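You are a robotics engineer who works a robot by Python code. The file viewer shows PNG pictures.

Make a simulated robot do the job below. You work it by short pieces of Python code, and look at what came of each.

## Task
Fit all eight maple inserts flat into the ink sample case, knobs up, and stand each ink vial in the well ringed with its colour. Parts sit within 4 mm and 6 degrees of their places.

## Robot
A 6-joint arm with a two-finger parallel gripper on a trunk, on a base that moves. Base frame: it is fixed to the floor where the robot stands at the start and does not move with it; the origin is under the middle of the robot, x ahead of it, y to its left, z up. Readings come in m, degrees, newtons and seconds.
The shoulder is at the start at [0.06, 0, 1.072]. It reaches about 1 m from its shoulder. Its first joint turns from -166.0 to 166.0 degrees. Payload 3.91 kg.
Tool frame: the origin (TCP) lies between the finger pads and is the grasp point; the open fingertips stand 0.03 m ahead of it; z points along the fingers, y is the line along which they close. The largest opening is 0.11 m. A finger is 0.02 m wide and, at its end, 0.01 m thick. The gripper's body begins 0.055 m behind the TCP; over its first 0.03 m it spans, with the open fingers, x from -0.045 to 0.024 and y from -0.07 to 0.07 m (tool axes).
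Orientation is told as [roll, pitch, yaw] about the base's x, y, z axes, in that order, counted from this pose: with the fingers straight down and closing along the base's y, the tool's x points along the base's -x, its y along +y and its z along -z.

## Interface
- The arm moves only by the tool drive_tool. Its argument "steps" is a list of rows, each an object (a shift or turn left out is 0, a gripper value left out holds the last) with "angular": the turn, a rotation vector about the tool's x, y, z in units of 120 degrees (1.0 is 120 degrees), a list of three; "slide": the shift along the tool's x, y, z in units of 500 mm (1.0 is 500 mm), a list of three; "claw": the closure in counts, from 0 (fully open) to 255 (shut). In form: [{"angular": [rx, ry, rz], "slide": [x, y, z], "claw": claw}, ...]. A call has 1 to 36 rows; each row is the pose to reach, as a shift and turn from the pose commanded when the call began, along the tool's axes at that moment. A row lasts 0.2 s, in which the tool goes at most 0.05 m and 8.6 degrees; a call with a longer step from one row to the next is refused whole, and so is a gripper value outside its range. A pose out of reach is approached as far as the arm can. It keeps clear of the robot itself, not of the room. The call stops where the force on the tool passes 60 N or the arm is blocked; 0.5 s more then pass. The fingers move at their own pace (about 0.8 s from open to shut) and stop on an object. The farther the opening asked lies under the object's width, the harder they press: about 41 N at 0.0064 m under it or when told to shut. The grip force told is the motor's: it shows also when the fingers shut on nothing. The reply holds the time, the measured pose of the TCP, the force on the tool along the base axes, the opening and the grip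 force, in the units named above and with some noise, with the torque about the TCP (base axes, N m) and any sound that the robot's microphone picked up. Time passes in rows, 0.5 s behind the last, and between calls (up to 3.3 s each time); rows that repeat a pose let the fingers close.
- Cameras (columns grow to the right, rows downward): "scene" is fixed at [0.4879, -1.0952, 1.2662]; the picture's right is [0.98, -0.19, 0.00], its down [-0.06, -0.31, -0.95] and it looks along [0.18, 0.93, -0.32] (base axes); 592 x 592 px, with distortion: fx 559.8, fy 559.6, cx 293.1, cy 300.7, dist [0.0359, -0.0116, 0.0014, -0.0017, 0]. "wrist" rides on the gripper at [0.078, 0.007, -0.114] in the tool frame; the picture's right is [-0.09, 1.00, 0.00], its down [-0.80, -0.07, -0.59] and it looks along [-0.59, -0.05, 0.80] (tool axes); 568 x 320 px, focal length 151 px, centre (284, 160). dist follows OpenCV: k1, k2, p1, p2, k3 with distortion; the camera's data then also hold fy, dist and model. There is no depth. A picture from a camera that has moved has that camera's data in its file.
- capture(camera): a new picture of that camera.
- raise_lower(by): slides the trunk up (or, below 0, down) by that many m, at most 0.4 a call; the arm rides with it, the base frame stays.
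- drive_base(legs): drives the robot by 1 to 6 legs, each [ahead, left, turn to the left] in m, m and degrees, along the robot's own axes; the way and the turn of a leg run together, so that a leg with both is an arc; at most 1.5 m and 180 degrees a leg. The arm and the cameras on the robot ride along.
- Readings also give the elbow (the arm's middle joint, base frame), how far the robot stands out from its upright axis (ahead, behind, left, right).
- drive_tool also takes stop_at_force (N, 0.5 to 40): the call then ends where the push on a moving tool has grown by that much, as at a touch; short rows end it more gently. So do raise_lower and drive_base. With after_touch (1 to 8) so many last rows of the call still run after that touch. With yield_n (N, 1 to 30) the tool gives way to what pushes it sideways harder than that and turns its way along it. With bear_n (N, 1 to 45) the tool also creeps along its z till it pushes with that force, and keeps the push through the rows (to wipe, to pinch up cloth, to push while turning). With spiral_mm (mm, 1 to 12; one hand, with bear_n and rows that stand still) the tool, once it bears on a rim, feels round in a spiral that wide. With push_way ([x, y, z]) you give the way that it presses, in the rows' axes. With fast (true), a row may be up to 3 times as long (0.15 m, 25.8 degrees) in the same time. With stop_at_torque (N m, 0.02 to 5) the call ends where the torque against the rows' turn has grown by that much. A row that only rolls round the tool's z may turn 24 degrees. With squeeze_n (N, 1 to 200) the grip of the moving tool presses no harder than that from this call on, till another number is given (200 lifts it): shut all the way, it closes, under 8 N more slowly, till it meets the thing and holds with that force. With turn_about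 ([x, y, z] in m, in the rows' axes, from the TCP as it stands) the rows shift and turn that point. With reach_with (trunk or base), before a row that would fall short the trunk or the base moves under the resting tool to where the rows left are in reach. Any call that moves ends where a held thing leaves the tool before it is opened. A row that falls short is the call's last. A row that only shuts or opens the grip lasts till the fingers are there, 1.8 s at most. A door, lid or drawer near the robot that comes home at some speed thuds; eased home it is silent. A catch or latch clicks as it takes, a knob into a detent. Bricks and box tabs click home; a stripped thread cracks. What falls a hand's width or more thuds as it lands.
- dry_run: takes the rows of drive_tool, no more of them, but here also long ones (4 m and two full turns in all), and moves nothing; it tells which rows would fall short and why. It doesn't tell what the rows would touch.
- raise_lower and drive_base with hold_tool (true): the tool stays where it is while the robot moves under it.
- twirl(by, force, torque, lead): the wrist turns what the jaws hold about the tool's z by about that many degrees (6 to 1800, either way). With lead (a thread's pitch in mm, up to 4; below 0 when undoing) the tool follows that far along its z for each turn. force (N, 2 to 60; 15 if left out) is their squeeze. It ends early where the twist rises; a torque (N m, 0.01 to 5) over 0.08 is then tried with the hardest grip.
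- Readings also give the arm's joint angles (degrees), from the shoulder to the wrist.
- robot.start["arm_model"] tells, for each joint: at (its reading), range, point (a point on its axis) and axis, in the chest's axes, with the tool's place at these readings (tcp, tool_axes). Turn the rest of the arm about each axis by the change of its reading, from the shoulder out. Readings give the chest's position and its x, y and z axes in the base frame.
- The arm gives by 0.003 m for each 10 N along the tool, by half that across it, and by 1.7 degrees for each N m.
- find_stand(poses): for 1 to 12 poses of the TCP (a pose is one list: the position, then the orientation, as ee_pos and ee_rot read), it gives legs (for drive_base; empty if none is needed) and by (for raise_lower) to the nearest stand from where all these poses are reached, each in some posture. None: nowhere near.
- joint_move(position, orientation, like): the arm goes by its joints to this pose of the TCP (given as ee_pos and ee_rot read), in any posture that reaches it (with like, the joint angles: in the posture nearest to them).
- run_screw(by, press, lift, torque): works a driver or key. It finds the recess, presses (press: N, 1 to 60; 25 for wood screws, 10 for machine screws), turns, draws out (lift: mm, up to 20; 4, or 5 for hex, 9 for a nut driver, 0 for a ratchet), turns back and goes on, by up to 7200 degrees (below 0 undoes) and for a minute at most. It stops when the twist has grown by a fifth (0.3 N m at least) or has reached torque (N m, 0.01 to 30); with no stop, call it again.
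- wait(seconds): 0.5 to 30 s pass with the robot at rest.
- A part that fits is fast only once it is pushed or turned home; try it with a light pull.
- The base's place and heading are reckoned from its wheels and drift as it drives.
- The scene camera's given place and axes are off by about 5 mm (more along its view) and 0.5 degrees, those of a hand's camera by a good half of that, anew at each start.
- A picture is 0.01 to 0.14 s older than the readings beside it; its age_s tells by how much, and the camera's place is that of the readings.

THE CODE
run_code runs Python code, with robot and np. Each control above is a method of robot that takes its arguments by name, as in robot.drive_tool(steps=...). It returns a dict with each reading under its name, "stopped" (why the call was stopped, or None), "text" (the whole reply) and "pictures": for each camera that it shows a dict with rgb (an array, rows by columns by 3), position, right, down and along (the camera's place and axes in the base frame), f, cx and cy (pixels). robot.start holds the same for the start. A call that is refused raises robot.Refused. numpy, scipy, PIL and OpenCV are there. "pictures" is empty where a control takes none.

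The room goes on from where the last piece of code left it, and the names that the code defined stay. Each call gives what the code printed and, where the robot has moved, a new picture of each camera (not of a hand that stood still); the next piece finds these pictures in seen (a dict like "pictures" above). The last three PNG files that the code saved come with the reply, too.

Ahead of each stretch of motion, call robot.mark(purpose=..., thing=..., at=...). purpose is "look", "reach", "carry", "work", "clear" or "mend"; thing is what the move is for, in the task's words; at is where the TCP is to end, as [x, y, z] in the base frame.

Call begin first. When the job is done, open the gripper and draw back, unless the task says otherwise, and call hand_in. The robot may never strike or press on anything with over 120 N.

Request:
begin()

```text
The code runs in /workdir/runs/start0.
t: 0.0
ee_pos: [0.2973, 0.3811, 1.1827]
ee_rot: [-0.1, 0.0, 0.0]
contact_force: [-0.7, 0.2, 0.3]
torque: [-0.01, 0.05, -0.01]
finger_gap: 0.1102
grip_force: 0.1
joint angles: [-66.4, 19.4, 0.0, 79.7, 0.0, 80.9, 66.4]
elbow: [0.0977, 0.0873, 1.4958]
trunk travel left (down, up): [-0.487, 0.053]
robot x, y, heading: [-0.0001, -0.0001, 0.1]
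stands out: [0.344, 0.28, 0.454, 0.28]
chest position: [-0.0001, 0.0002, 1.0721]
chest axes: [[1.0, 0.0, -0.0001], [0.0, 1.0, -0.0011], [0.0001, 0.0011, 1.0]]
at 0 s; pictures: scene, wrist
```

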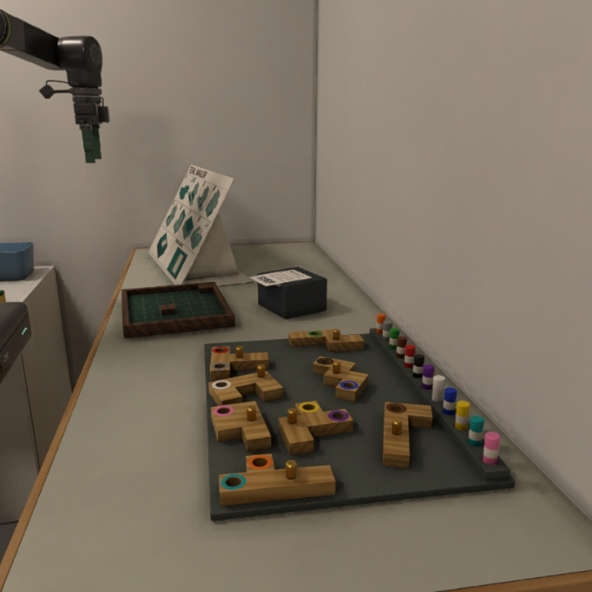

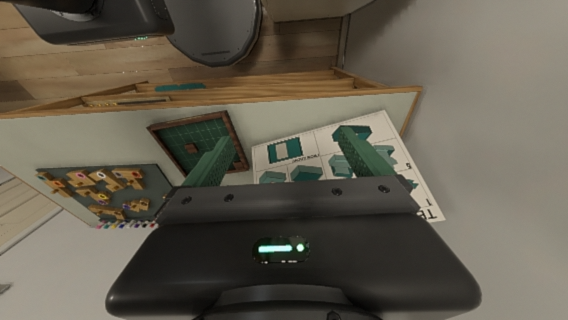

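```python
from PIL import Image
import cv2, json
s=robot.start
for k,v in s.items():
    if k not in('pictures','text'): print(k, v)
for c,p in s['pictures'].items():
    print(c,{k:v for k,v in p.items() if k!='rgb'})
im=s['pictures']['scene']['rgb']
Image.fromarray(im[300:530,190:530]).resize((1360,920),Image.LANCZOS).save('a.png')
Image.fromarray(im[150:350,100:340]).resize((1200,1000),Image.LANCZOS).save('b.png')
Image.fromarray(s['pictures']['wrist']['rgb']).resize((1704,960),Image.LANCZOS).save('c.png')
```

```text
stopped None
t 0.0
ee_pos [0.2973, 0.3811, 1.1827]
ee_rot [-0.1, 0.0, 0.0]
contact_force [-0.7, 0.2, 0.3]
torque [-0.01, 0.05, -0.01]
finger_gap 0.1102
grip_force 0.1
joint angles [-66.4, 19.4, 0.0, 79.7, 0.0, 80.9, 66.4]
elbow [0.0977, 0.0873, 1.4958]
trunk travel left (down, up) [-0.487, 0.053]
robot x, y, heading [-0.0001, -0.0001, 0.1]
stands out [0.344, 0.28, 0.454, 0.28]
chest position [-0.0001, 0.0002, 1.0721]
chest axes [[1.0, 0.0, -0.0001], [0.0, 1.0, -0.0011], [0.0001, 0.0011, 1.0]]
arm_model {'at': [-66.45, 19.39, 0.0, 79.72, 0.0, 80.88, 66.43], 'range': [[-164.0, 164.0], [-84.0, 118.0], [0.0, 0.0], [2.0, 152.0], [-164.0, 164.0], [-115.0, 115.0], [-172.0, 172.0]], 'point': [[0.0599, -0.001, -0.1799], [0.0599, -0.0012, 0.0001], [0.077, 0.0379, 0.1219], [0.0981, 0.0859, 0.4224], [0.1404, 0.183, 0.3549], [0.2966, 0.3786, 0.3164], [0.2966, 0.3787, 0.2464]], 'axis': [[0.0001, 0.0011, -1.0], [-0.9167, 0.3996, 0.0004], [0.0, 0.0, 0.0], [-0.9167, 0.3996, 0.0004], [0.3945, 0.9053, -0.1573], [-0.9167, 0.3996, 0.0003], [0.0002, 0.0012, -1.0]], 'slides': [False, False, False, False, False, False, False], 'tcp': [0.2967, 0.3789, 0.1114], 'tool_axes': [[-1.0, -0.0004, -0.0002], [-0.0004, 1.0, 0.0012], [0.0002, 0.0012, -1.0]]}
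scene {'position': array([ 0.4879, -1.0952,  1.2662]), 'right': array([ 0.9819, -0.1894,  0.    ]), 'down': array([-0.0604, -0.3134, -0.9477]), 'along': array([ 0.1795,  0.9305, -0.3192]), 'f': 559.8, 'cx': 293.1, 'cy': 300.7, 'fy': 559.6, 'dist': array([ 0.0359, -0.0116,  0.0014, -0.0017,  0.    ]), 'model': 'radial', 'age_s': 0.017}
wrist {'position': array([0.2183, 0.387 , 1.2962]), 'right': array([ 0.0882,  0.9961, -0.0014]), 'down': array([ 0.8005, -0.0701,  0.5953]), 'along': array([ 0.5928, -0.0537, -0.8035]), 'f': 151.1, 'cx': 284.0, 'cy': 160.0, 'age_s': 0.028}
at 0 s; pictures: a.png, b.png, c.png
```

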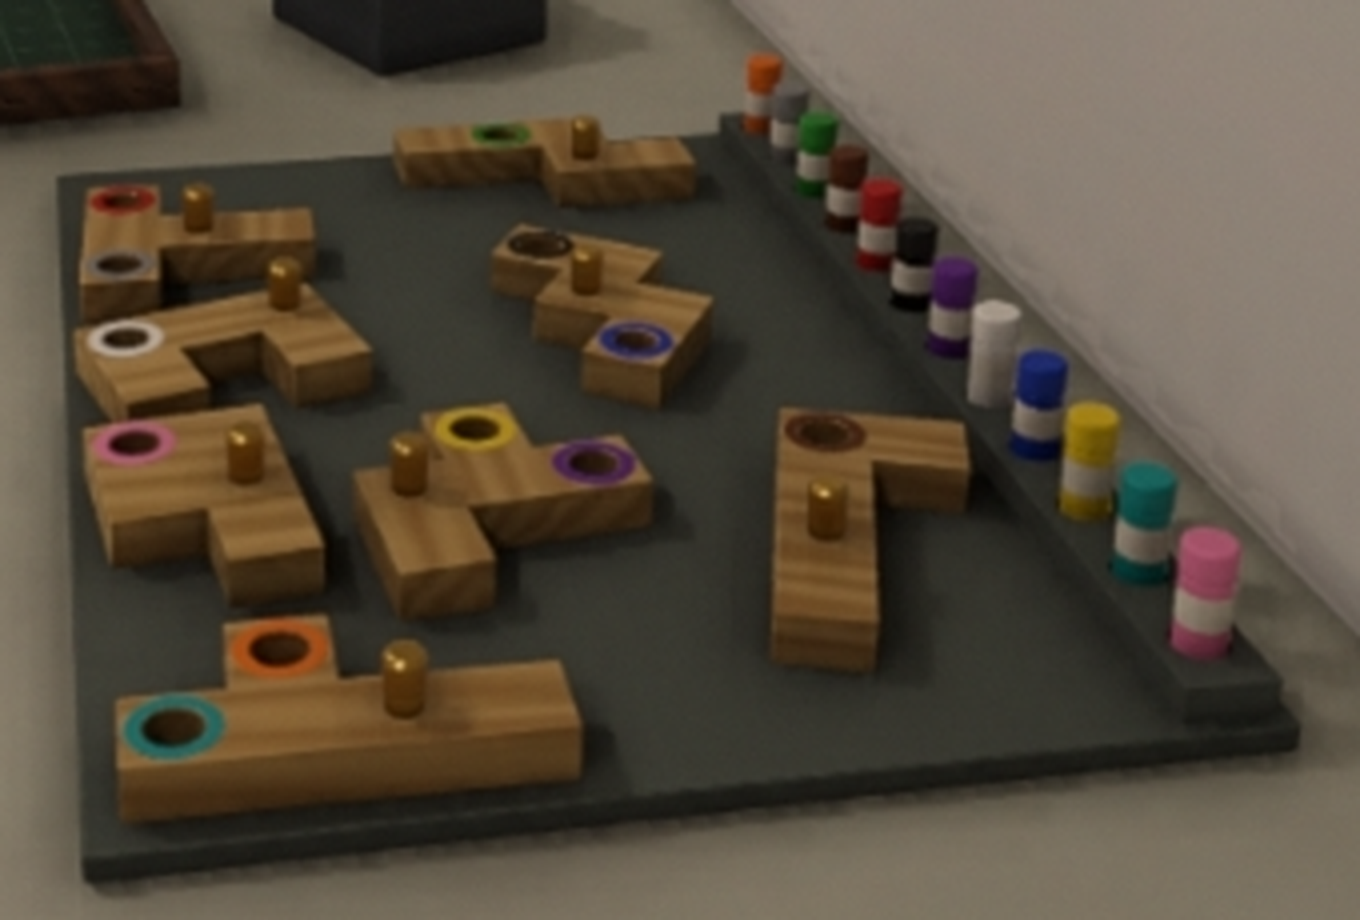

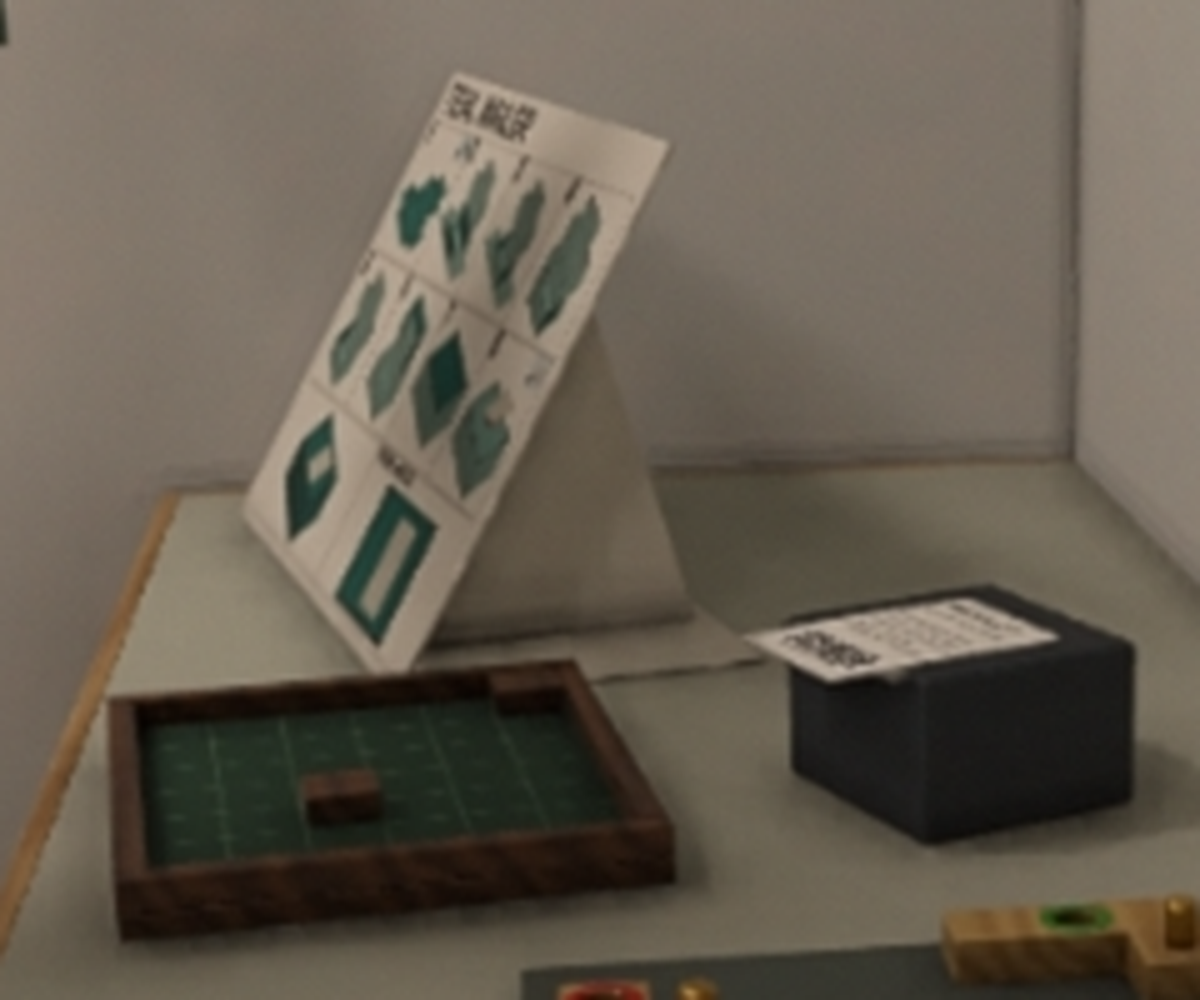

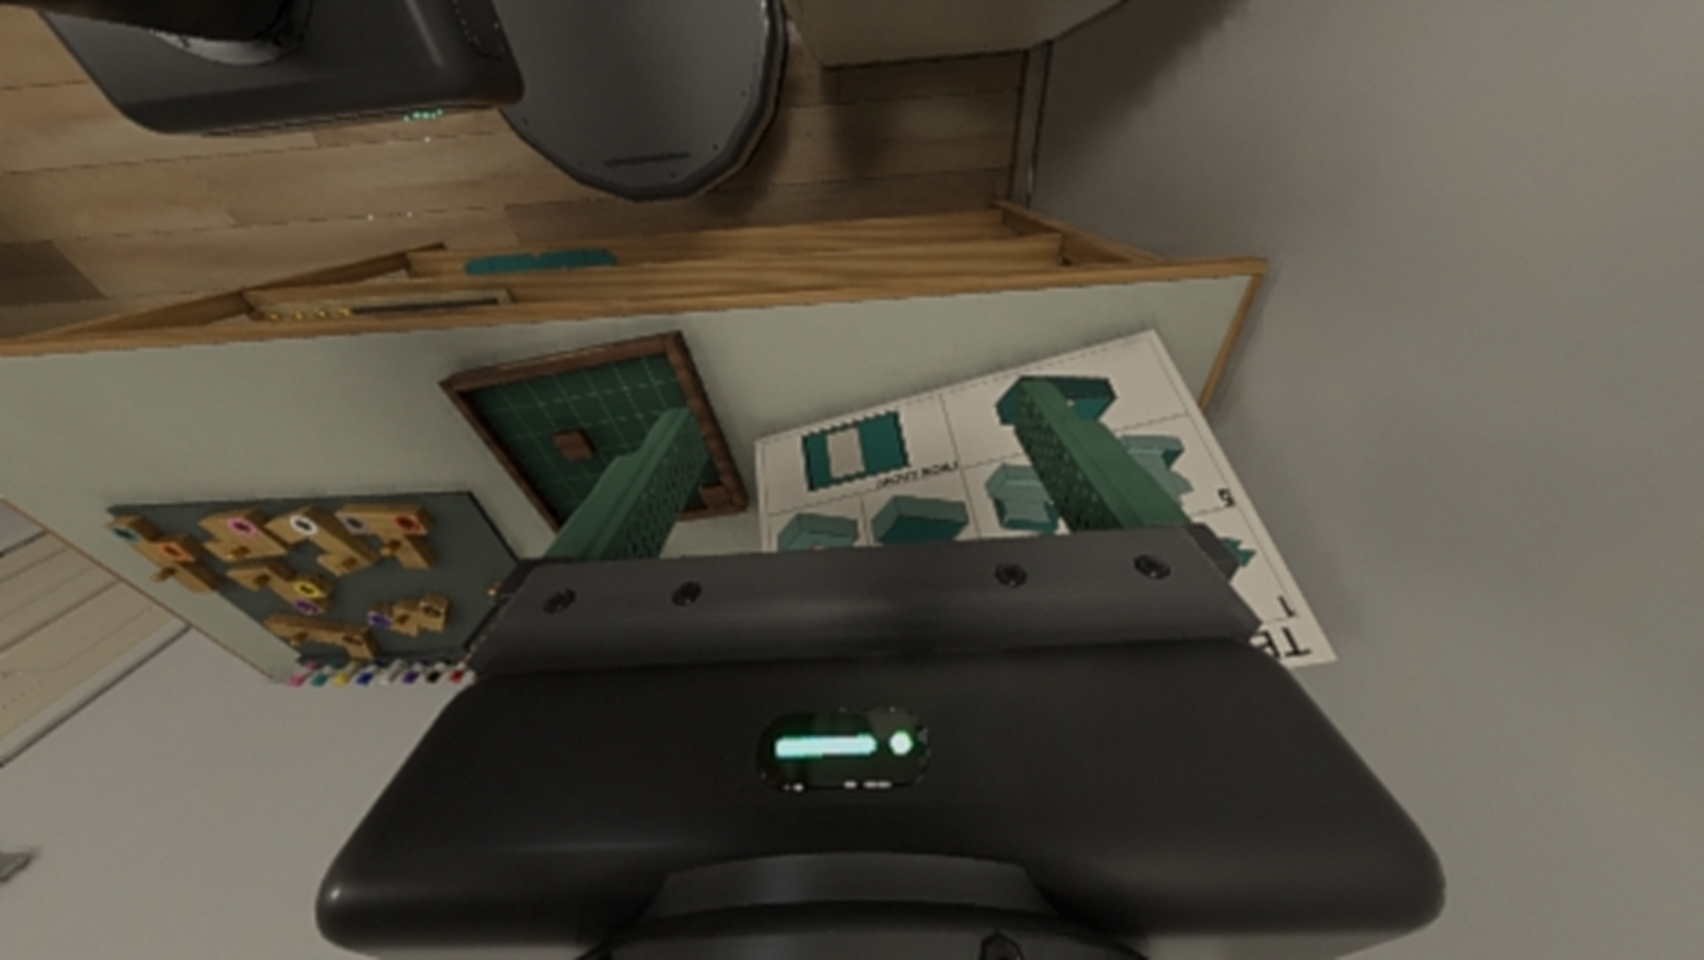

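```python
from scipy.spatial.transform import Rotation as Rot
from scipy.optimize import least_squares
def cap(cam,n=6):
    ps=[robot.capture(camera=cam)['pictures'][cam] for i in range(n)]
    p=dict(ps[-1]); p['rgb']=np.mean([q['rgb'].astype(float) for q in ps],0)
    for k in('position','right','down','along'): p[k]=np.mean([q[k] for q in ps],0)
    return p
def Rc(p):
    M=np.array([p['right'],p['down'],p['along']],float)
    U,S,Vt=np.linalg.svd(M); return U@Vt
def Kc(p): return np.array([[p['f'],0,p['cx']],[0,p.get('fy',p['f']),p['cy']],[0,0,1.]])
def proj(p,X):
    X=np.atleast_2d(np.array(X,float)); Y=(X-p['position'])@Rc(p).T
    x=Y[:,0]/Y[:,2]; y=Y[:,1]/Y[:,2]
    if 'dist' in p:
        k1,k2,p1,p2,k3=p['dist']; r2=x*x+y*y; g=1+k1*r2+k2*r2**2+k3*r2**3
        x,y=x*g+2*p1*x*y+p2*(r2+2*x*x), y*g+p1*(r2+2*y*y)+2*p2*x*y
    return np.c_[p['f']*x+p['cx'],p.get('fy',p['f'])*y+p['cy']]
def ray(p,uv):
    uv=np.array(uv,float).reshape(-1,1,2)
    n=cv2.undistortPoints(uv,Kc(p),np.array(p.get('dist',np.zeros(5)),float)).reshape(-1,2)
    d=np.c_[n,np.ones(len(n))]@Rc(p); return d/np.linalg.norm(d,axis=1,keepdims=True)
def bp(p,uv,z):
    d=ray(p,uv); t=(z-p['position'][2])/d[:,2]; return p['position']+d*t[:,None]
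def tri(obs):
    A=np.zeros((3,3));b=np.zeros(3)
    for p,uv in obs:
        d=ray(p,uv)[0];M=np.eye(3)-np.outer(d,d);A+=M;b+=M@p['position']
    X=np.linalg.solve(A,b); return X,[np.round(proj(p,X)[0]-uv,1) for p,uv in obs]
def crop(p,x0,y0,x1,y1,s,name,gain=1.0,gamma=1.0):
    a=p['rgb'] if isinstance(p,dict) else p
    a=np.clip(255*(np.clip(a[y0:y1,x0:x1].astype(float)*gain,0,255)/255)**gamma,0,255).astype(np.uint8)
    Image.fromarray(a).resize(((x1-x0)*s,(y1-y0)*s),Image.BICUBIC).save(name)
S0=cap('scene',10); W0=cap('wrist',10)
def b2s(u,v): return (100+u/5-0.5,150+v/5-0.5)
def a2s(u,v): return (190+u/4-0.5,300+v/4-0.5)
def c2w(u,v): return (u/3-0.5,v/3-0.5)
for n,a,b in [('case near -y',b2s(115,880),c2w(442,382)),('case near +y',b2s(108,700),c2w(680,332)),('case far+y',b2s(578,660),c2w(748,507)),
  ('red',a2s(122,200),c2w(407,521)),('white',a2s(126,339),c2w(304,523)),('pink',a2s(133,443),c2w(240,526)),('teal',a2s(174,727),c2w(126,532)),('yellow',a2s(475,428),c2w(309,589)),('blue',a2s(636,340),c2w(379,619)),
  ('mat',a2s(58,178),c2w(470,492)),('table corner',b2s(168,492),c2w(1266,260)),('block',b2s(342,780),c2w(571,444))]:
    print(n,*tri([(S0,a),(W0,b)]))
crop(S0,110,270,250,345,9,'a.png',1.5,0.8)
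crop(W0,135,100,265,185,10,'b.png',1.5,0.8)
crop(S0,240,255,340,325,12,'c.png',1.3,1)
```

```text
case near -y [ 0.36324449 -0.03764043  0.87598596] [array([ 3.5, -1. ]), array([-1.5, -2.2])]
case near +y [0.33685119 0.21215774 0.87330584] [array([ 2.6, -0.8]), array([-0.9, -2.2])]
case far+y [0.55176749 0.22913327 0.87570828] [array([ 0.9, -0.8]), array([-0.2, -0.8])]
red [ 0.53573748 -0.19268123  0.87724969] [array([ 1.6, -1. ]), array([-0.3, -0.8])]
white [ 0.52848628 -0.32323806  0.87647884] [array([ 1.9, -1.1]), array([-0.4, -0.8])]
pink [ 0.52536067 -0.40445602  0.87775589] [array([ 2. , -1.1]), array([-0.5, -0.8])]
teal [ 0.52478118 -0.56134073  0.87582981] [array([ 1.8, -1. ]), array([-0.4, -0.5])]
yellow [ 0.64344258 -0.41422121  0.87677544] [array([ 1.8, -1.5]), array([-0.2, -0.7])]
blue [ 0.71569987 -0.36339     0.87772065] [array([ 0.9, -1. ]), array([-0. , -0.5])]
mat [ 0.51193146 -0.11207884  0.85661238] [array([ 2.2, -1.3]), array([-0.5, -1.2])]
table corner [0.32447533 0.74237996 0.8526138 ] [array([ 2.3, -1.1]), array([-0.1, -3.2])]
block [0.44445652 0.05978279 0.87855254] [array([ 1.9, -1. ]), array([-0.5, -1.3])]
at 0 s; pictures: a.png, b.png, c.png
```

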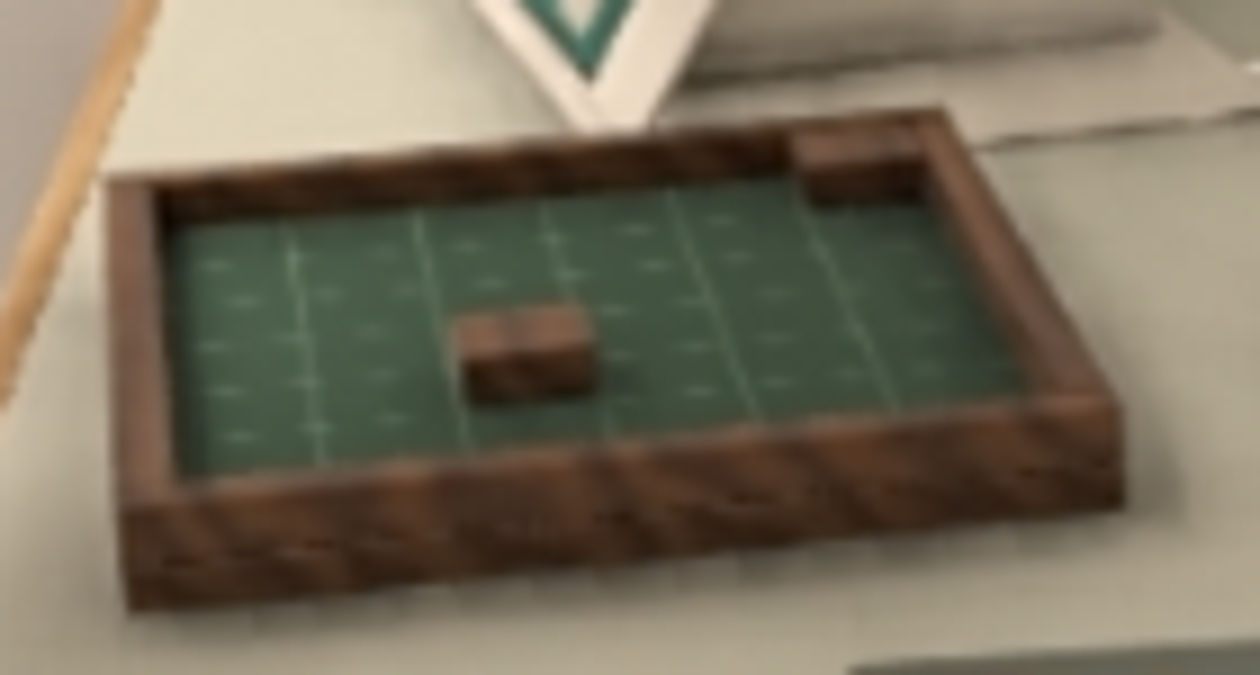

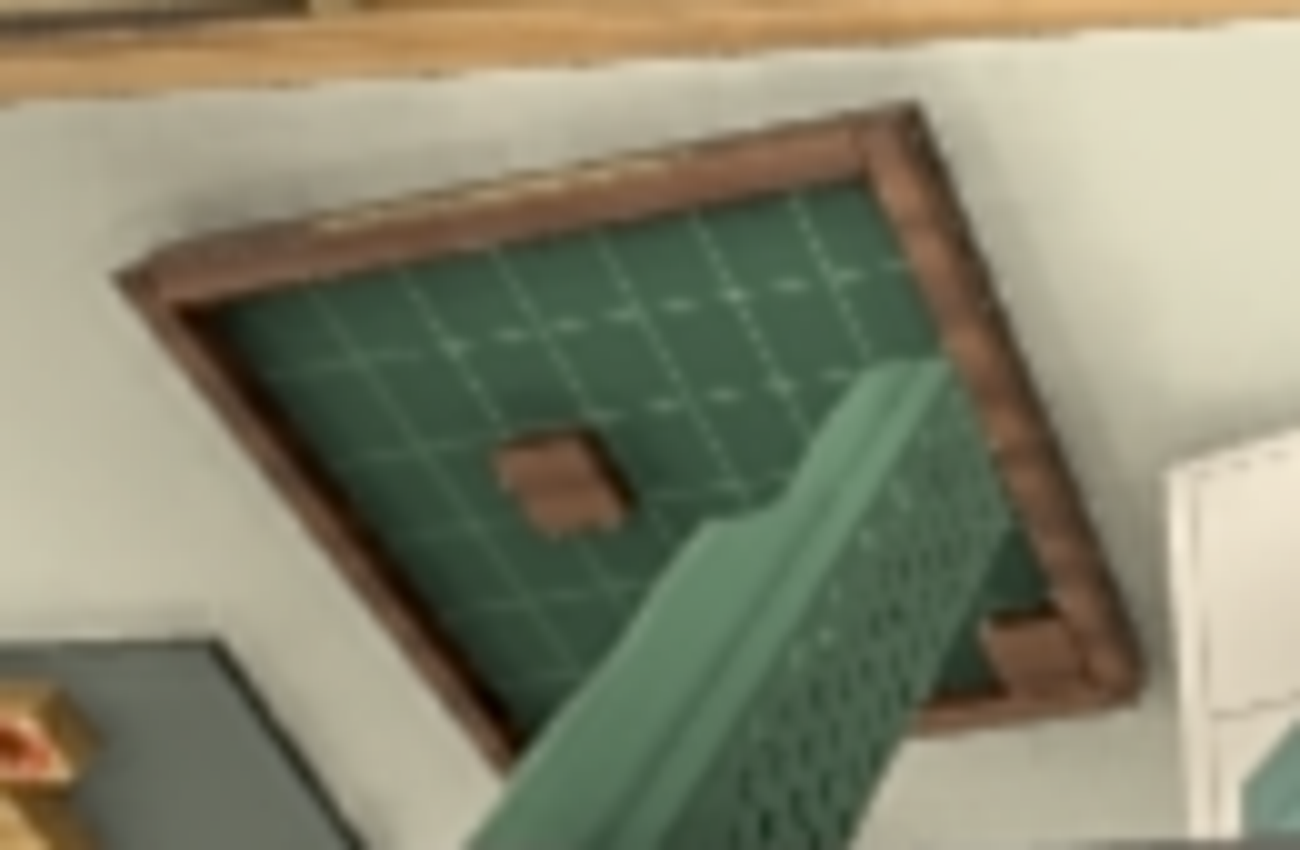

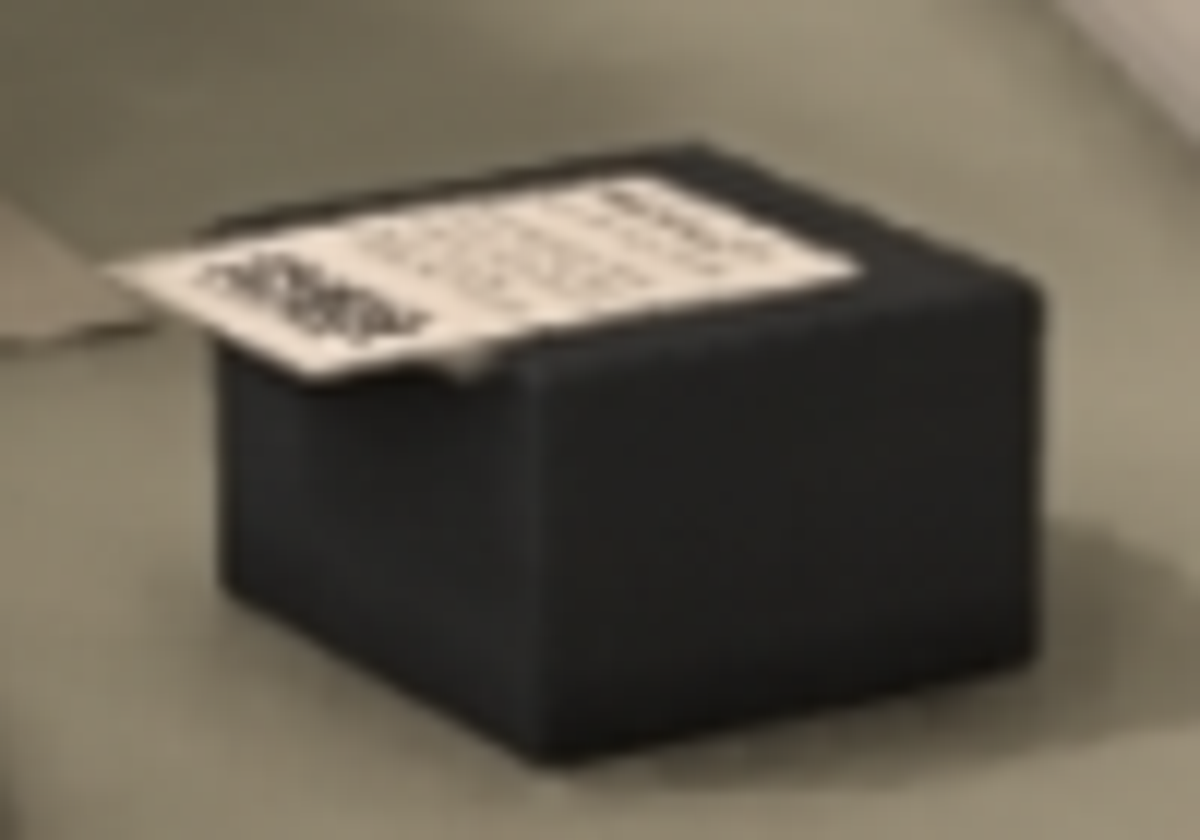

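```python
def ortho(p,x0,x1,y0,y1,z,res=0.0005,gain=1.0,gamma=1.0,grid=0.05):
    # picture up = +x, picture left = +y
    xs=np.arange(x1,x0,-res); ys=np.arange(y1,y0,-res)
    XX,YY=np.meshgrid(xs,ys,indexing='ij')
    P=np.c_[XX.ravel(),YY.ravel(),np.full(XX.size,z)]
    uv=proj(p,P).reshape(len(xs),len(ys),2).astype(np.float32)
    a=cv2.remap(p['rgb'].astype(np.float32),uv[...,0],uv[...,1],cv2.INTER_CUBIC)
    a=np.clip(255*(np.clip(a*gain,0,255)/255)**gamma,0,255).astype(np.uint8).copy()
    if grid:
        for x in np.arange(np.ceil(x0/grid)*grid,x1,grid):
            r=int(round((x1-x)/res)); cv2.line(a,(0,r),(12,r),(255,255,0),1); cv2.putText(a,'%.2f'%x,(14,r+4),0,0.4,(255,255,0),1)
        for y in np.arange(np.ceil(y0/grid)*grid,y1,grid):
            c=int(round((y1-y)/res)); cv2.line(a,(c,0),(c,12),(255,255,0),1); cv2.putText(a,'%.2f'%y,(c-15,24),0,0.4,(255,255,0),1)
    return a
Image.fromarray(ortho(S0,0.47,0.95,-0.65,-0.05,0.877,0.0005,1.3)).save('a.png')
Image.fromarray(ortho(S0,0.30,0.65,-0.1,0.3,0.875,0.0005,1.6,0.8)).save('b.png')
Image.fromarray(ortho(W0,0.30,0.95,-0.65,0.3,0.876,0.0007,1.4,0.9)).save('c.png')
```

```text
at 0 s; pictures: a.png, b.png, c.png
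```

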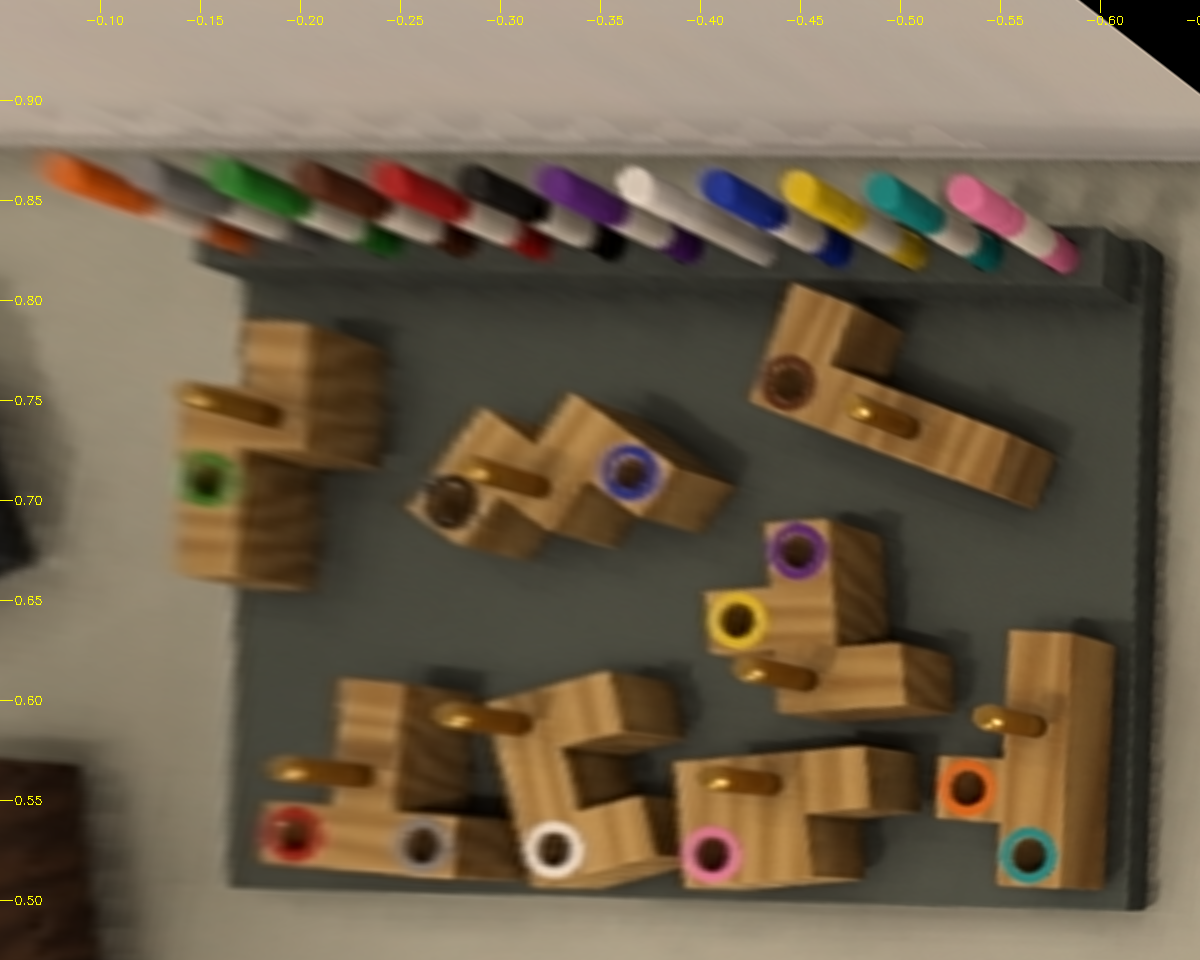

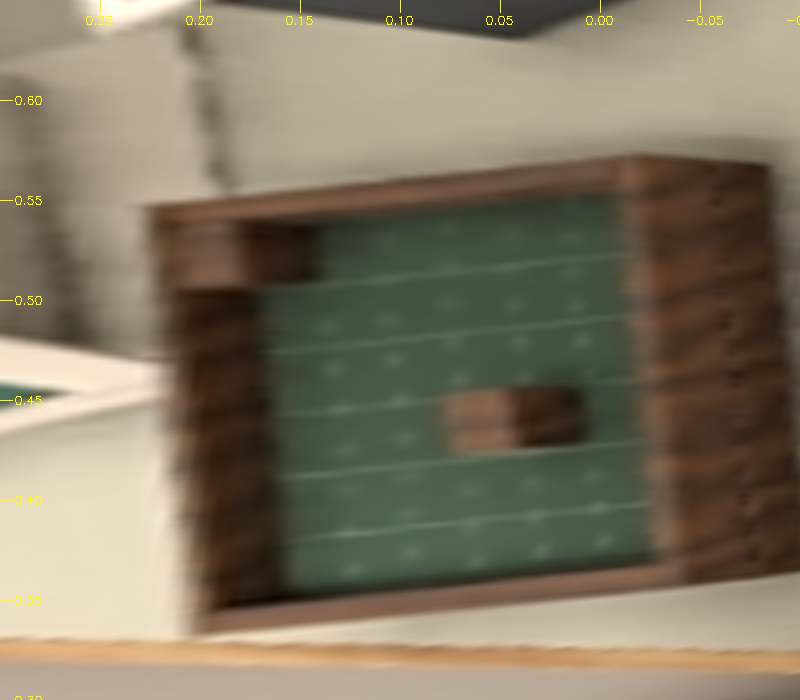

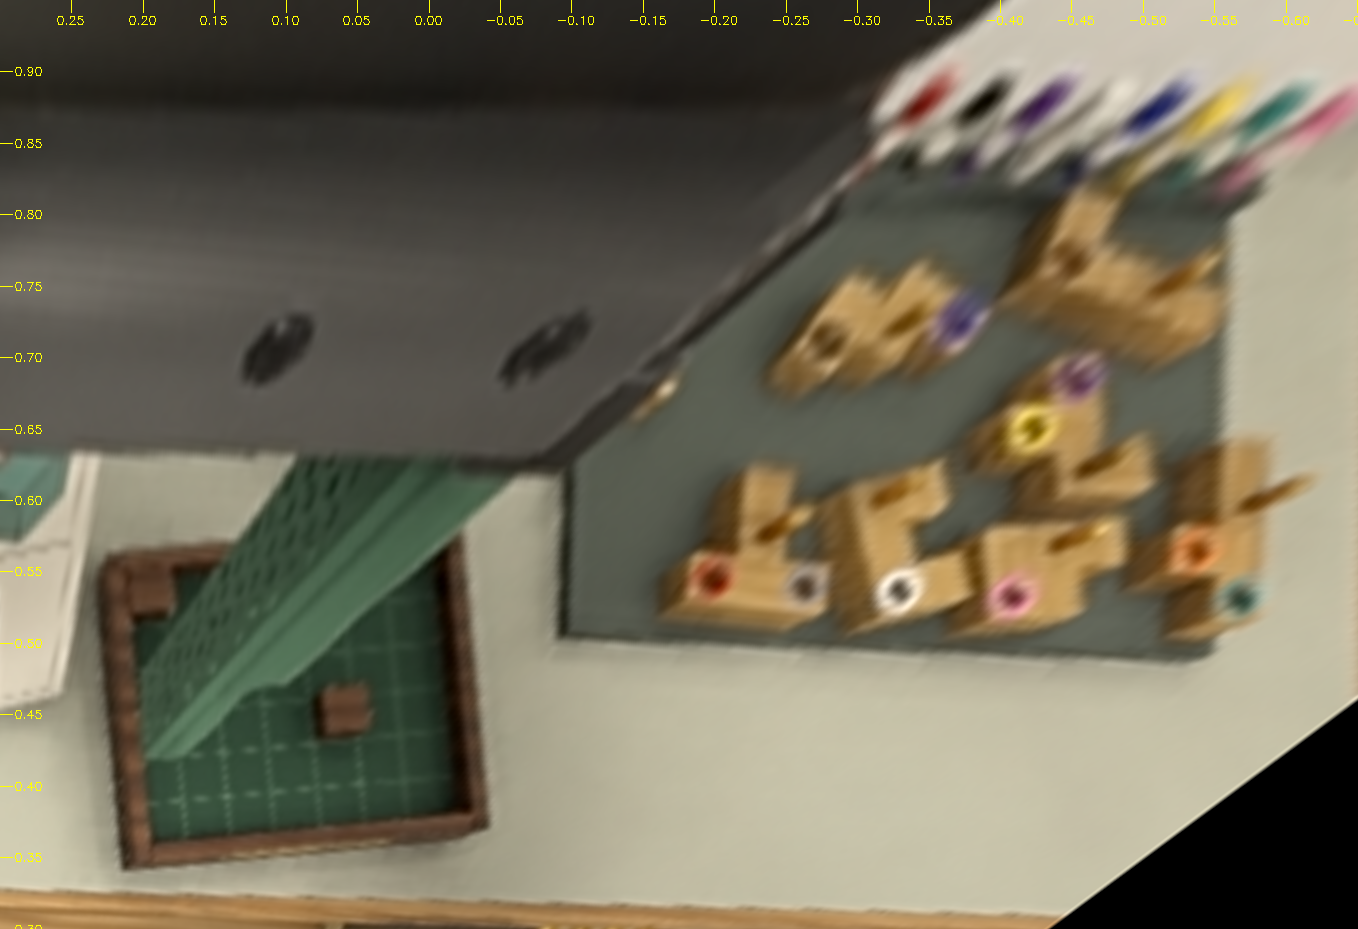

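```python
SH={'T':['.X.','.K.','rXg'],'U':['KX','X.','wX'],'P':['XKX','pX.'],'Y':['.X','.K','oX','.t'],'F':['.u.','yX.','.KX'],
    'W':['.Xb','XK.','k..'],'L':['X...','nXKX'],'N':['.X','XK','e.','X.']}
COL=dict(r='red',g='grey',w='white',p='pink',o='orange',t='teal',u='purple',y='yellow',b='blue',k='black',n='brown',e='green')
CELLS={}
for n,rows in SH.items():
    d={(-r,-c):ch for r,row in enumerate(rows) for c,ch in enumerate(row) if ch!='.'}
    k=[c for c,ch in d.items() if ch=='K'][0]
    CELLS[n]={(i-k[0],j-k[1]):ch for (i,j),ch in d.items()}
def rotc(c,q):
    i,j=c
    for _ in range(q%4): i,j=-j,i
    return i,j
free={(i,j) for i in range(6) for j in range(7)}-{(5,6),(2,2)}
PL={n:[] for n in CELLS}
for n in CELLS:
    for q in range(4):
        for i in range(6):
            for j in range(7):
                cs=frozenset((i+rotc(c,q)[0],j+rotc(c,q)[1]) for c in CELLS[n])
                if cs<=free: PL[n].append((q,i,j,cs))
sols=[]
def rec(fr,left,acc):
    if not left: sols.append(dict(acc));return
    c=min(fr)
    for n in left:
        for q,i,j,cs in PL[n]:
            if c in cs and cs<=fr: rec(fr-cs,left-{n},acc+[(n,(q,i,j))])
rec(frozenset(free),set(CELLS),[])
print(len(sols))
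for so in sols:
    g=[['## ']*7 for _ in range(6)]
    for n,(q,i,j) in so.items():
        for c,ch in CELLS[n].items():
            a,b=rotc(c,q); g[5-(i+a)][6-(j+b)]=n+(ch if ch!='X' else ' ')+' '
    print(so); print('\n'.join(''.join(r) for r in g))
```

```text
1
{'U': (1, 0, 2), 'Y': (3, 0, 4), 'F': (2, 3, 1), 'W': (1, 2, 4), 'L': (3, 2, 6), 'N': (0, 4, 2), 'P': (3, 4, 0), 'T': (2, 4, 4)}
## Tg T  Tr N  Pp P  
Ln L  TK N  NK P  PK 
L  Wb T  Ne F  FK P  
LK W  WK N  ## F  Fy 
L  Yo W  Wk U  Fu U  
Yt Y  YK Y  UK U  Uw
at 0 s; pictures: none, as the robot has not moved
```

```python
r=robot.capture(camera='wrist'); print(r['text']); print([k for k in r])
VN=['orange','grey','green','brown','red','black','purple','white','blue','yellow','teal','pink']
vb=[(757,126),(785,152),(815,186),(845,222),(877,260),(913,300),(951,346),(992,394),(1037,446),(1087,506),(1142,569),(1202,642)]
vt=[(764,62),(790,90),(818,120),(849,153),(881,188),(917,227),(956,267),(997,311),(1043,361),(1093,415),(1149,476),(1211,542)]
for zb in (0.868,0.872):
  print(zb)
  for n,b,t in zip(VN,vb,vt):
    B=bp(S0,a2s(*b),zb)[0]; d=ray(S0,a2s(*t))[0]; tt=np.hypot(*(B-S0['position'])[:2])/np.hypot(*d[:2]); print(n,B.round(4),(S0['position']+tt*d).round(4))
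print('wall',bp(S0,[(316,242),(590,519),(450,377)],0.85))
print('edge',bp(S0,[(133,249),(0,585),(70,410)],0.85))
poses=[[0.826,-0.58,0.935,0,0,0],[0.826,-0.58,0.99,0,0,0],[0.83,-0.18,0.935,0,0,0],[0.83,-0.18,0.99,0,0,0],[0.53,0.17,0.92,0,0,0],[0.53,0.17,0.99,0,0,0],[0.37,0.18,0.93,0,0,0],[0.39,0,0.92,0,0,0]]
print(robot.find_stand(poses=poses))
crop(W0,0,0,568,130,3,'a.png',1.6,0.8)
crop(S0,0,0,200,400,3,'b.png',1.5,0.7)
```

```text
taken
['stopped', 'text', 'taken', 'pictures']
0.868
orange [ 0.8388 -0.1443  0.868 ] [ 0.8404 -0.1449  0.9008]
grey [ 0.8407 -0.1779  0.868 ] [ 0.8414 -0.1782  0.8989]
green [ 0.8402 -0.2185  0.868 ] [ 0.8398 -0.2183  0.8998]
brown [ 0.839  -0.2582  0.868 ] [ 0.8388 -0.2582  0.9002]
red [ 0.8379 -0.2971  0.868 ] [ 0.8375 -0.2969  0.9004]
black [ 0.8377 -0.3351  0.868 ] [ 0.8371 -0.3348  0.8998]
purple [ 0.8362 -0.3751  0.868 ] [ 0.8357 -0.3749  0.9011]
white [ 0.8353 -0.4135  0.868 ] [ 0.8346 -0.4131  0.9015]
blue [ 0.8346 -0.4516  0.868 ] [ 0.834  -0.4512  0.901 ]
yellow [ 0.8333 -0.4914  0.868 ] [ 0.8323 -0.4909  0.9019]
teal [ 0.8328 -0.5295  0.868 ] [ 0.8319 -0.5289  0.9012]
pink [ 0.8311 -0.569   0.868 ] [ 0.8303 -0.5684  0.9022]
0.872
orange [ 0.8353 -0.1538  0.872 ] [ 0.8369 -0.1544  0.9045]
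grey [ 0.8372 -0.1871  0.872 ] [ 0.8378 -0.1874  0.9026]
green [ 0.8367 -0.2273  0.872 ] [ 0.8363 -0.2272  0.9035]
brown [ 0.8354 -0.2666  0.872 ] [ 0.8352 -0.2666  0.9038]
red [ 0.8343 -0.3051  0.872 ] [ 0.8339 -0.3049  0.9041]
black [ 0.8342 -0.3427  0.872 ] [ 0.8336 -0.3425  0.9035]
purple [ 0.8327 -0.3823  0.872 ] [ 0.8322 -0.3821  0.9048]
white [ 0.8318 -0.4203  0.872 ] [ 0.8311 -0.4199  0.9052]
blue [ 0.8312 -0.458   0.872 ] [ 0.8305 -0.4577  0.9047]
yellow [ 0.8298 -0.4975  0.872 ] [ 0.8289 -0.4969  0.9055]
teal [ 0.8293 -0.5351  0.872 ] [ 0.8284 -0.5346  0.9049]
pink [ 0.8277 -0.5742  0.872 ] [ 0.8269 -0.5737  0.9058]
wall [[ 0.91596301  0.71469636  0.85      ]
 [ 0.89652267 -0.66267655  0.85      ]
 [ 0.90222636 -0.31931446  0.85      ]]
edge [[ 0.31821453  0.72384126  0.85      ]
 [ 0.30141386 -0.63673653  0.85      ]
 [ 0.30573978 -0.31274645  0.85      ]]
{'stopped': None, 'text': 'legs: None\nby: None', 'legs': None, 'by': None, 'pictures': {}}
at 0 s; pictures: scene, wrist, a.png, b.png
```

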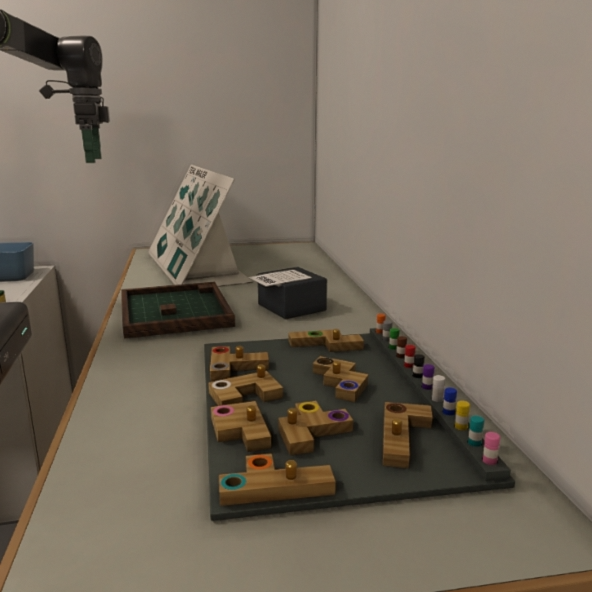

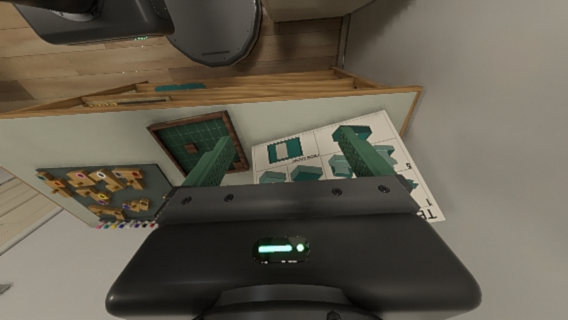

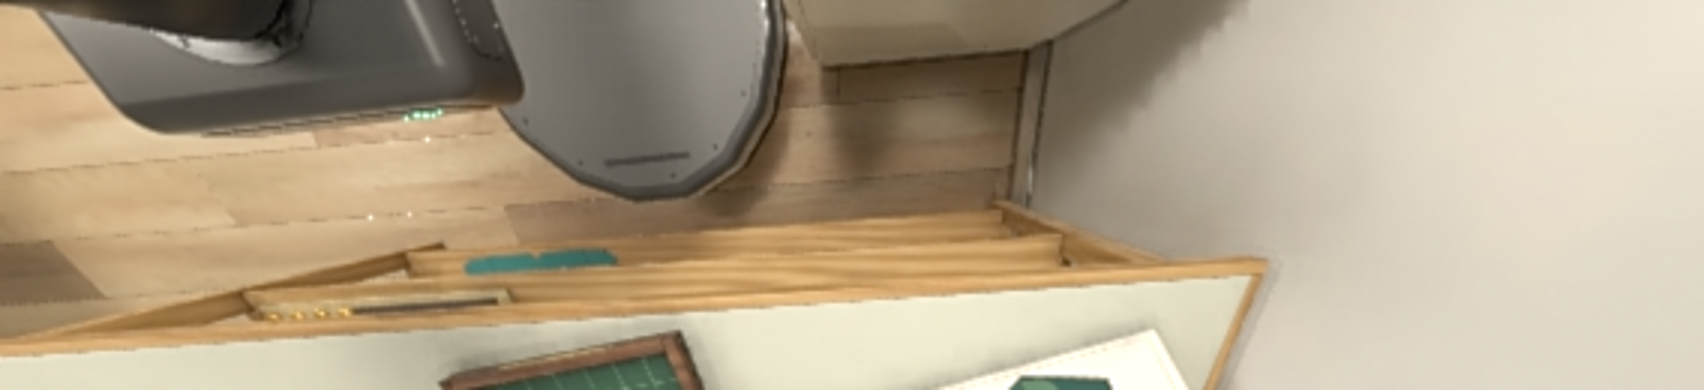

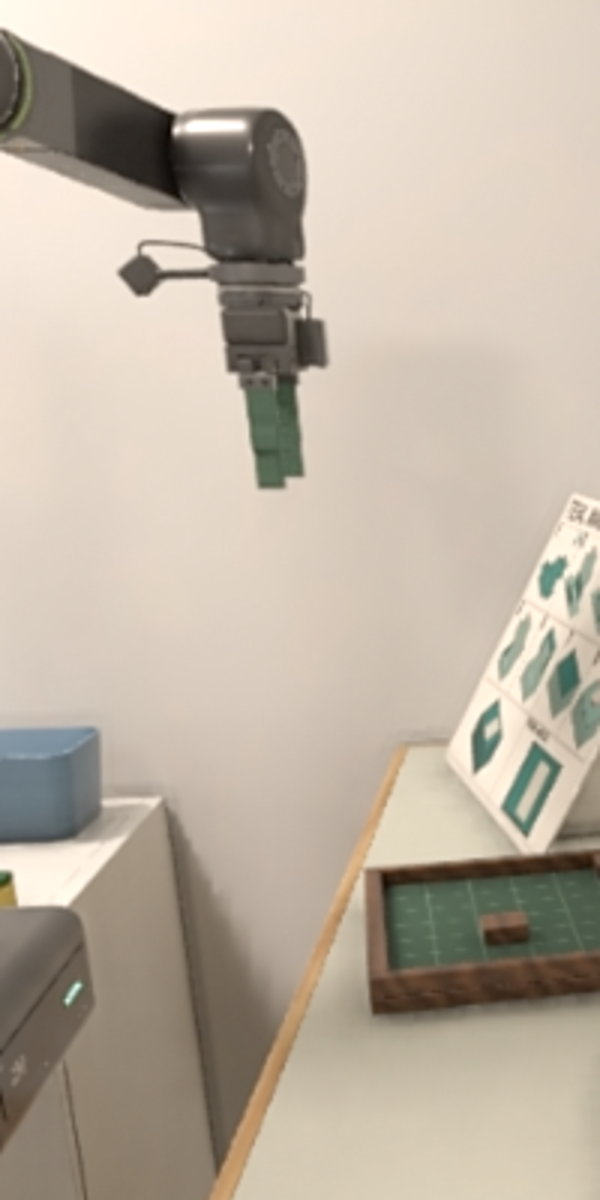

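```python
AM=s['arm_model']
def fk(q):
    R=np.eye(3);t=np.zeros(3)
    for i in range(7):
        ax=np.array(AM['axis'][i],float)
        if np.linalg.norm(ax)<0.5: continue
        ax/=np.linalg.norm(ax)
        Ri=Rot.from_rotvec(ax*np.radians(q[i]-AM['at'][i])).as_matrix(); pt=np.array(AM['point'][i])
        t=t+R@(pt-Ri@pt); R=R@Ri
    return R@np.array(AM['tcp'])+t, R@np.array(AM['tool_axes']).T
R0=np.diag([-1.,1,-1])
def Rof(rpy): return Rot.from_euler('xyz',rpy,degrees=True).as_matrix()@R0
def rpyof(R): return Rot.from_matrix(R@R0.T).as_euler('xyz',degrees=True)
IDX=[0,1,3,4,5,6]
def ik(pos,rpy,q0=None):
    q0=np.array(q0 if q0 is not None else [0,40,0,60,0,80,0],float); Rt=Rof(rpy)
    lo=[AM['range'][i][0] for i in IDX];hi=[AM['range'][i][1] for i in IDX]
    def f(x):
        q=np.zeros(7);q[IDX]=x;p,R=fk(q); return np.r_[p-pos,0.3*Rot.from_matrix(R@Rt.T).as_rotvec()]
    o=least_squares(f,np.clip(q0[IDX],np.array(lo)+.01,np.array(hi)-.01),bounds=(lo,hi),x_scale=50); q=np.zeros(7);q[IDX]=o.x
    return q.round(1),np.linalg.norm(o.fun)
for z in(-0.2,-0.14,-0.08):
    for rr in (0.74,0.76,0.78,0.79,0.80,0.81):
        print(z,rr,*ik(np.array([0.06+rr,0,z]),[0,0,0]))
Rs=Rof(s['ee_rot']); p0=np.array(s['ee_pos'])
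for x in (0.80,0.82,0.83,0.84,0.85,0.86):
    d=Rs.T@(np.array([x,0,0.93])-p0)
    print(x,robot.dry_run(steps=[{'slide':list(d/0.5)}])['text'])
for ps in ([poses[0]],[poses[2]],[poses[0],poses[2]],[poses[2],poses[4]],[poses[0],poses[4]]):
    print(robot.find_stand(poses=ps)['text'])
print(bp(W0,[c2w(650,200),c2w(780,80),c2w(500,110)],0.2))
print(bp(W0,[c2w(650,200),c2w(780,80),c2w(500,110)],0.1))
print(bp(W0,[c2w(445,245),c2w(1000,203),c2w(0,330),c2w(0,200),c2w(0,0),c2w(822,66)],0.0))
```

```text
-0.2 0.74 [-5.1 76.   0.  30.1 -0.1 73.9  5.2] 3.071568895987048e-10
-0.2 0.76 [-5.  79.8  0.  21.6 -0.1 78.5  5. ] 1.9962129478193926e-11
-0.2 0.78 [-4.9 84.8  0.  10.6 -0.1 84.6  4.9] 3.8307345500761095e-08
-0.2 0.79 [-4.8 88.4  0.   2.7 -0.1 88.9  4.8] 2.2455549018699905e-08
-0.2 0.8 [-4.8 88.8  0.   2.  -0.1 88.4  4.8] 0.007655703162601491
-0.2 0.81 [-4.8 88.8  0.   2.  -0.2 87.5  4.8] 0.015911018759254273
-0.14 0.74 [-5.1 71.8  0.  29.  -0.1 79.2  5.2] 9.387468993360648e-12
-0.14 0.76 [-5.  75.9  0.  20.3 -0.1 83.8  5. ] 7.684090602935085e-13
-0.14 0.78 [-4.9 81.2  0.   8.8 -0.1 90.   4.9] 6.147586833877456e-08
-0.14 0.79 [-4.8 84.4  0.   2.  -0.1 93.4  4.8] 0.0015867162722051646
-0.14 0.8 [-4.8 84.4  0.   2.  -0.2 92.5  4.8] 0.009820829923028846
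-0.14 0.81 [-4.8 84.5  0.   2.  -0.2 91.6  4.8] 0.01805280635686374
-0.08 0.74 [-5.1 68.7  0.  25.9 -0.1 85.5  5.2] 1.2051476319018424e-12
-0.08 0.76 [-5.  73.1  0.  16.5 -0.1 90.3  5. ] 1.265458337312925e-11
-0.08 0.78 [-4.9 79.6  0.   2.8 -0.1 97.6  4.9] 1.1950741921004527e-07
-0.08 0.79 [-4.9 80.1  0.   2.  -0.1 97.1  4.9] 0.007514834929152483
-0.08 0.8 [-4.9 80.2  0.   2.  -0.2 96.2  4.9] 0.015692327592243392
-0.08 0.81 [-4.9 80.2  0.   2.  -0.3 95.2  4.8] 0.023866197851700553
0.8 every row is in reach
0.82 every row is in reach
0.83 every row is in reach
0.84 every row is in reach
0.85 every row is in reach
0.86 would fall short: row 1 (row 1: joint 3 at its end (1 is at the shoulder); short by 0.013 m and 0.0 degrees; no clear posture reaches the last pose from here; it does with the base 0.1 m ahead and 0.0 to the left; it does with the tool turned by [21.0, -21.0, 0.0] degrees about the base axes; with reach_with the robot looks for a place from which the rows are in reach)
legs: [[0.375, -1.05, 0.0]]
by: 0.0
legs: None
by: None
legs: None
by: None
legs: None
by: None
legs: None
by: None
[[ 0.27077498 -0.04054813  0.2       ]
 [ 0.11081138  0.26085451  0.2       ]
 [ 0.10615423 -0.26975927  0.2       ]]
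[[ 0.27556197 -0.07955088  0.1       ]
 [ 0.10100581  0.24934699  0.1       ]
 [ 0.09592382 -0.32967163  0.1       ]]
[[ 0.32975373 -0.67849976  0.        ]
 [ 0.36187526  0.7319761   0.        ]
 [ 0.42463509 -2.08370926  0.        ]
 [ 0.14033115 -1.70112096  0.        ]
 [-0.16480459 -1.29049926  0.        ]
 [ 0.07704708  0.33064224  0.        ]]
at 0 s; pictures: scene, wrist
```

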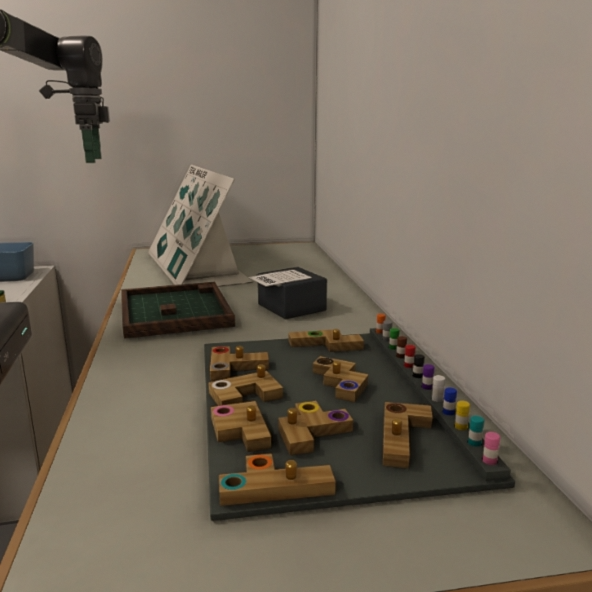

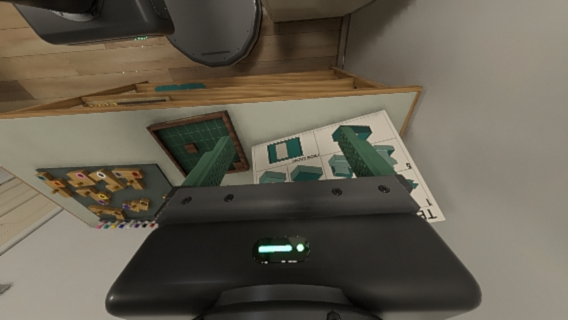

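```python
robot.mark(purpose='reach',thing='maple inserts',at=[0.297,0.041,1.183])
r=robot.drive_base(legs=[[0,-0.34,0]]); print(r['text'])
S1=cap('scene',8); W1=cap('wrist',10)
ps=[robot.capture(camera='wrist')['pictures']['wrist'] for i in range(5)]
for p in ps: print(p['position'],p['right'],p['along'])
crop(W1,0,40,400,220,4,'a.png',1.3,0.9)
```

```text
t: 2.3
ee_pos: [0.3002, 0.0444, 1.1822]
ee_rot: [-0.2, 0.0, -0.1]
contact_force: [-1.0, 0.4, -0.3]
torque: [-0.02, 0.0, -0.02]
finger_gap: 0.1102
grip_force: 0.1
joint angles: [-66.4, 19.4, 0.0, 79.7, 0.0, 80.9, 66.4]
elbow: [0.0991, -0.2507, 1.4964]
trunk travel left (down, up): [-0.487, 0.053]
robot x, y, heading: [-0.0003, -0.3388, -0.1]
stands out: [0.344, 0.28, 0.455, 0.28]
chest position: [0.002, -0.3344, 1.0713]
chest axes: [[1.0, -0.0026, -0.0001], [0.0026, 1.0, -0.0017], [0.0001, 0.0017, 1.0]]
[0.2207 0.0513 1.2965] [ 0.0885  0.9961 -0.0027] [ 0.5924 -0.0548 -0.8038]
[0.2207 0.0513 1.2965] [ 0.0885  0.9961 -0.0027] [ 0.5924 -0.0548 -0.8038]
[0.2207 0.0513 1.2965] [ 0.0885  0.9961 -0.0027] [ 0.5924 -0.0548 -0.8038]
[0.2207 0.0513 1.2965] [ 0.0885  0.9961 -0.0027] [ 0.5924 -0.0548 -0.8038]
[0.2207 0.0513 1.2965] [ 0.0885  0.9961 -0.0027] [ 0.5924 -0.0548 -0.8038]
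at 2 s; pictures: scene, wrist, a.png
```

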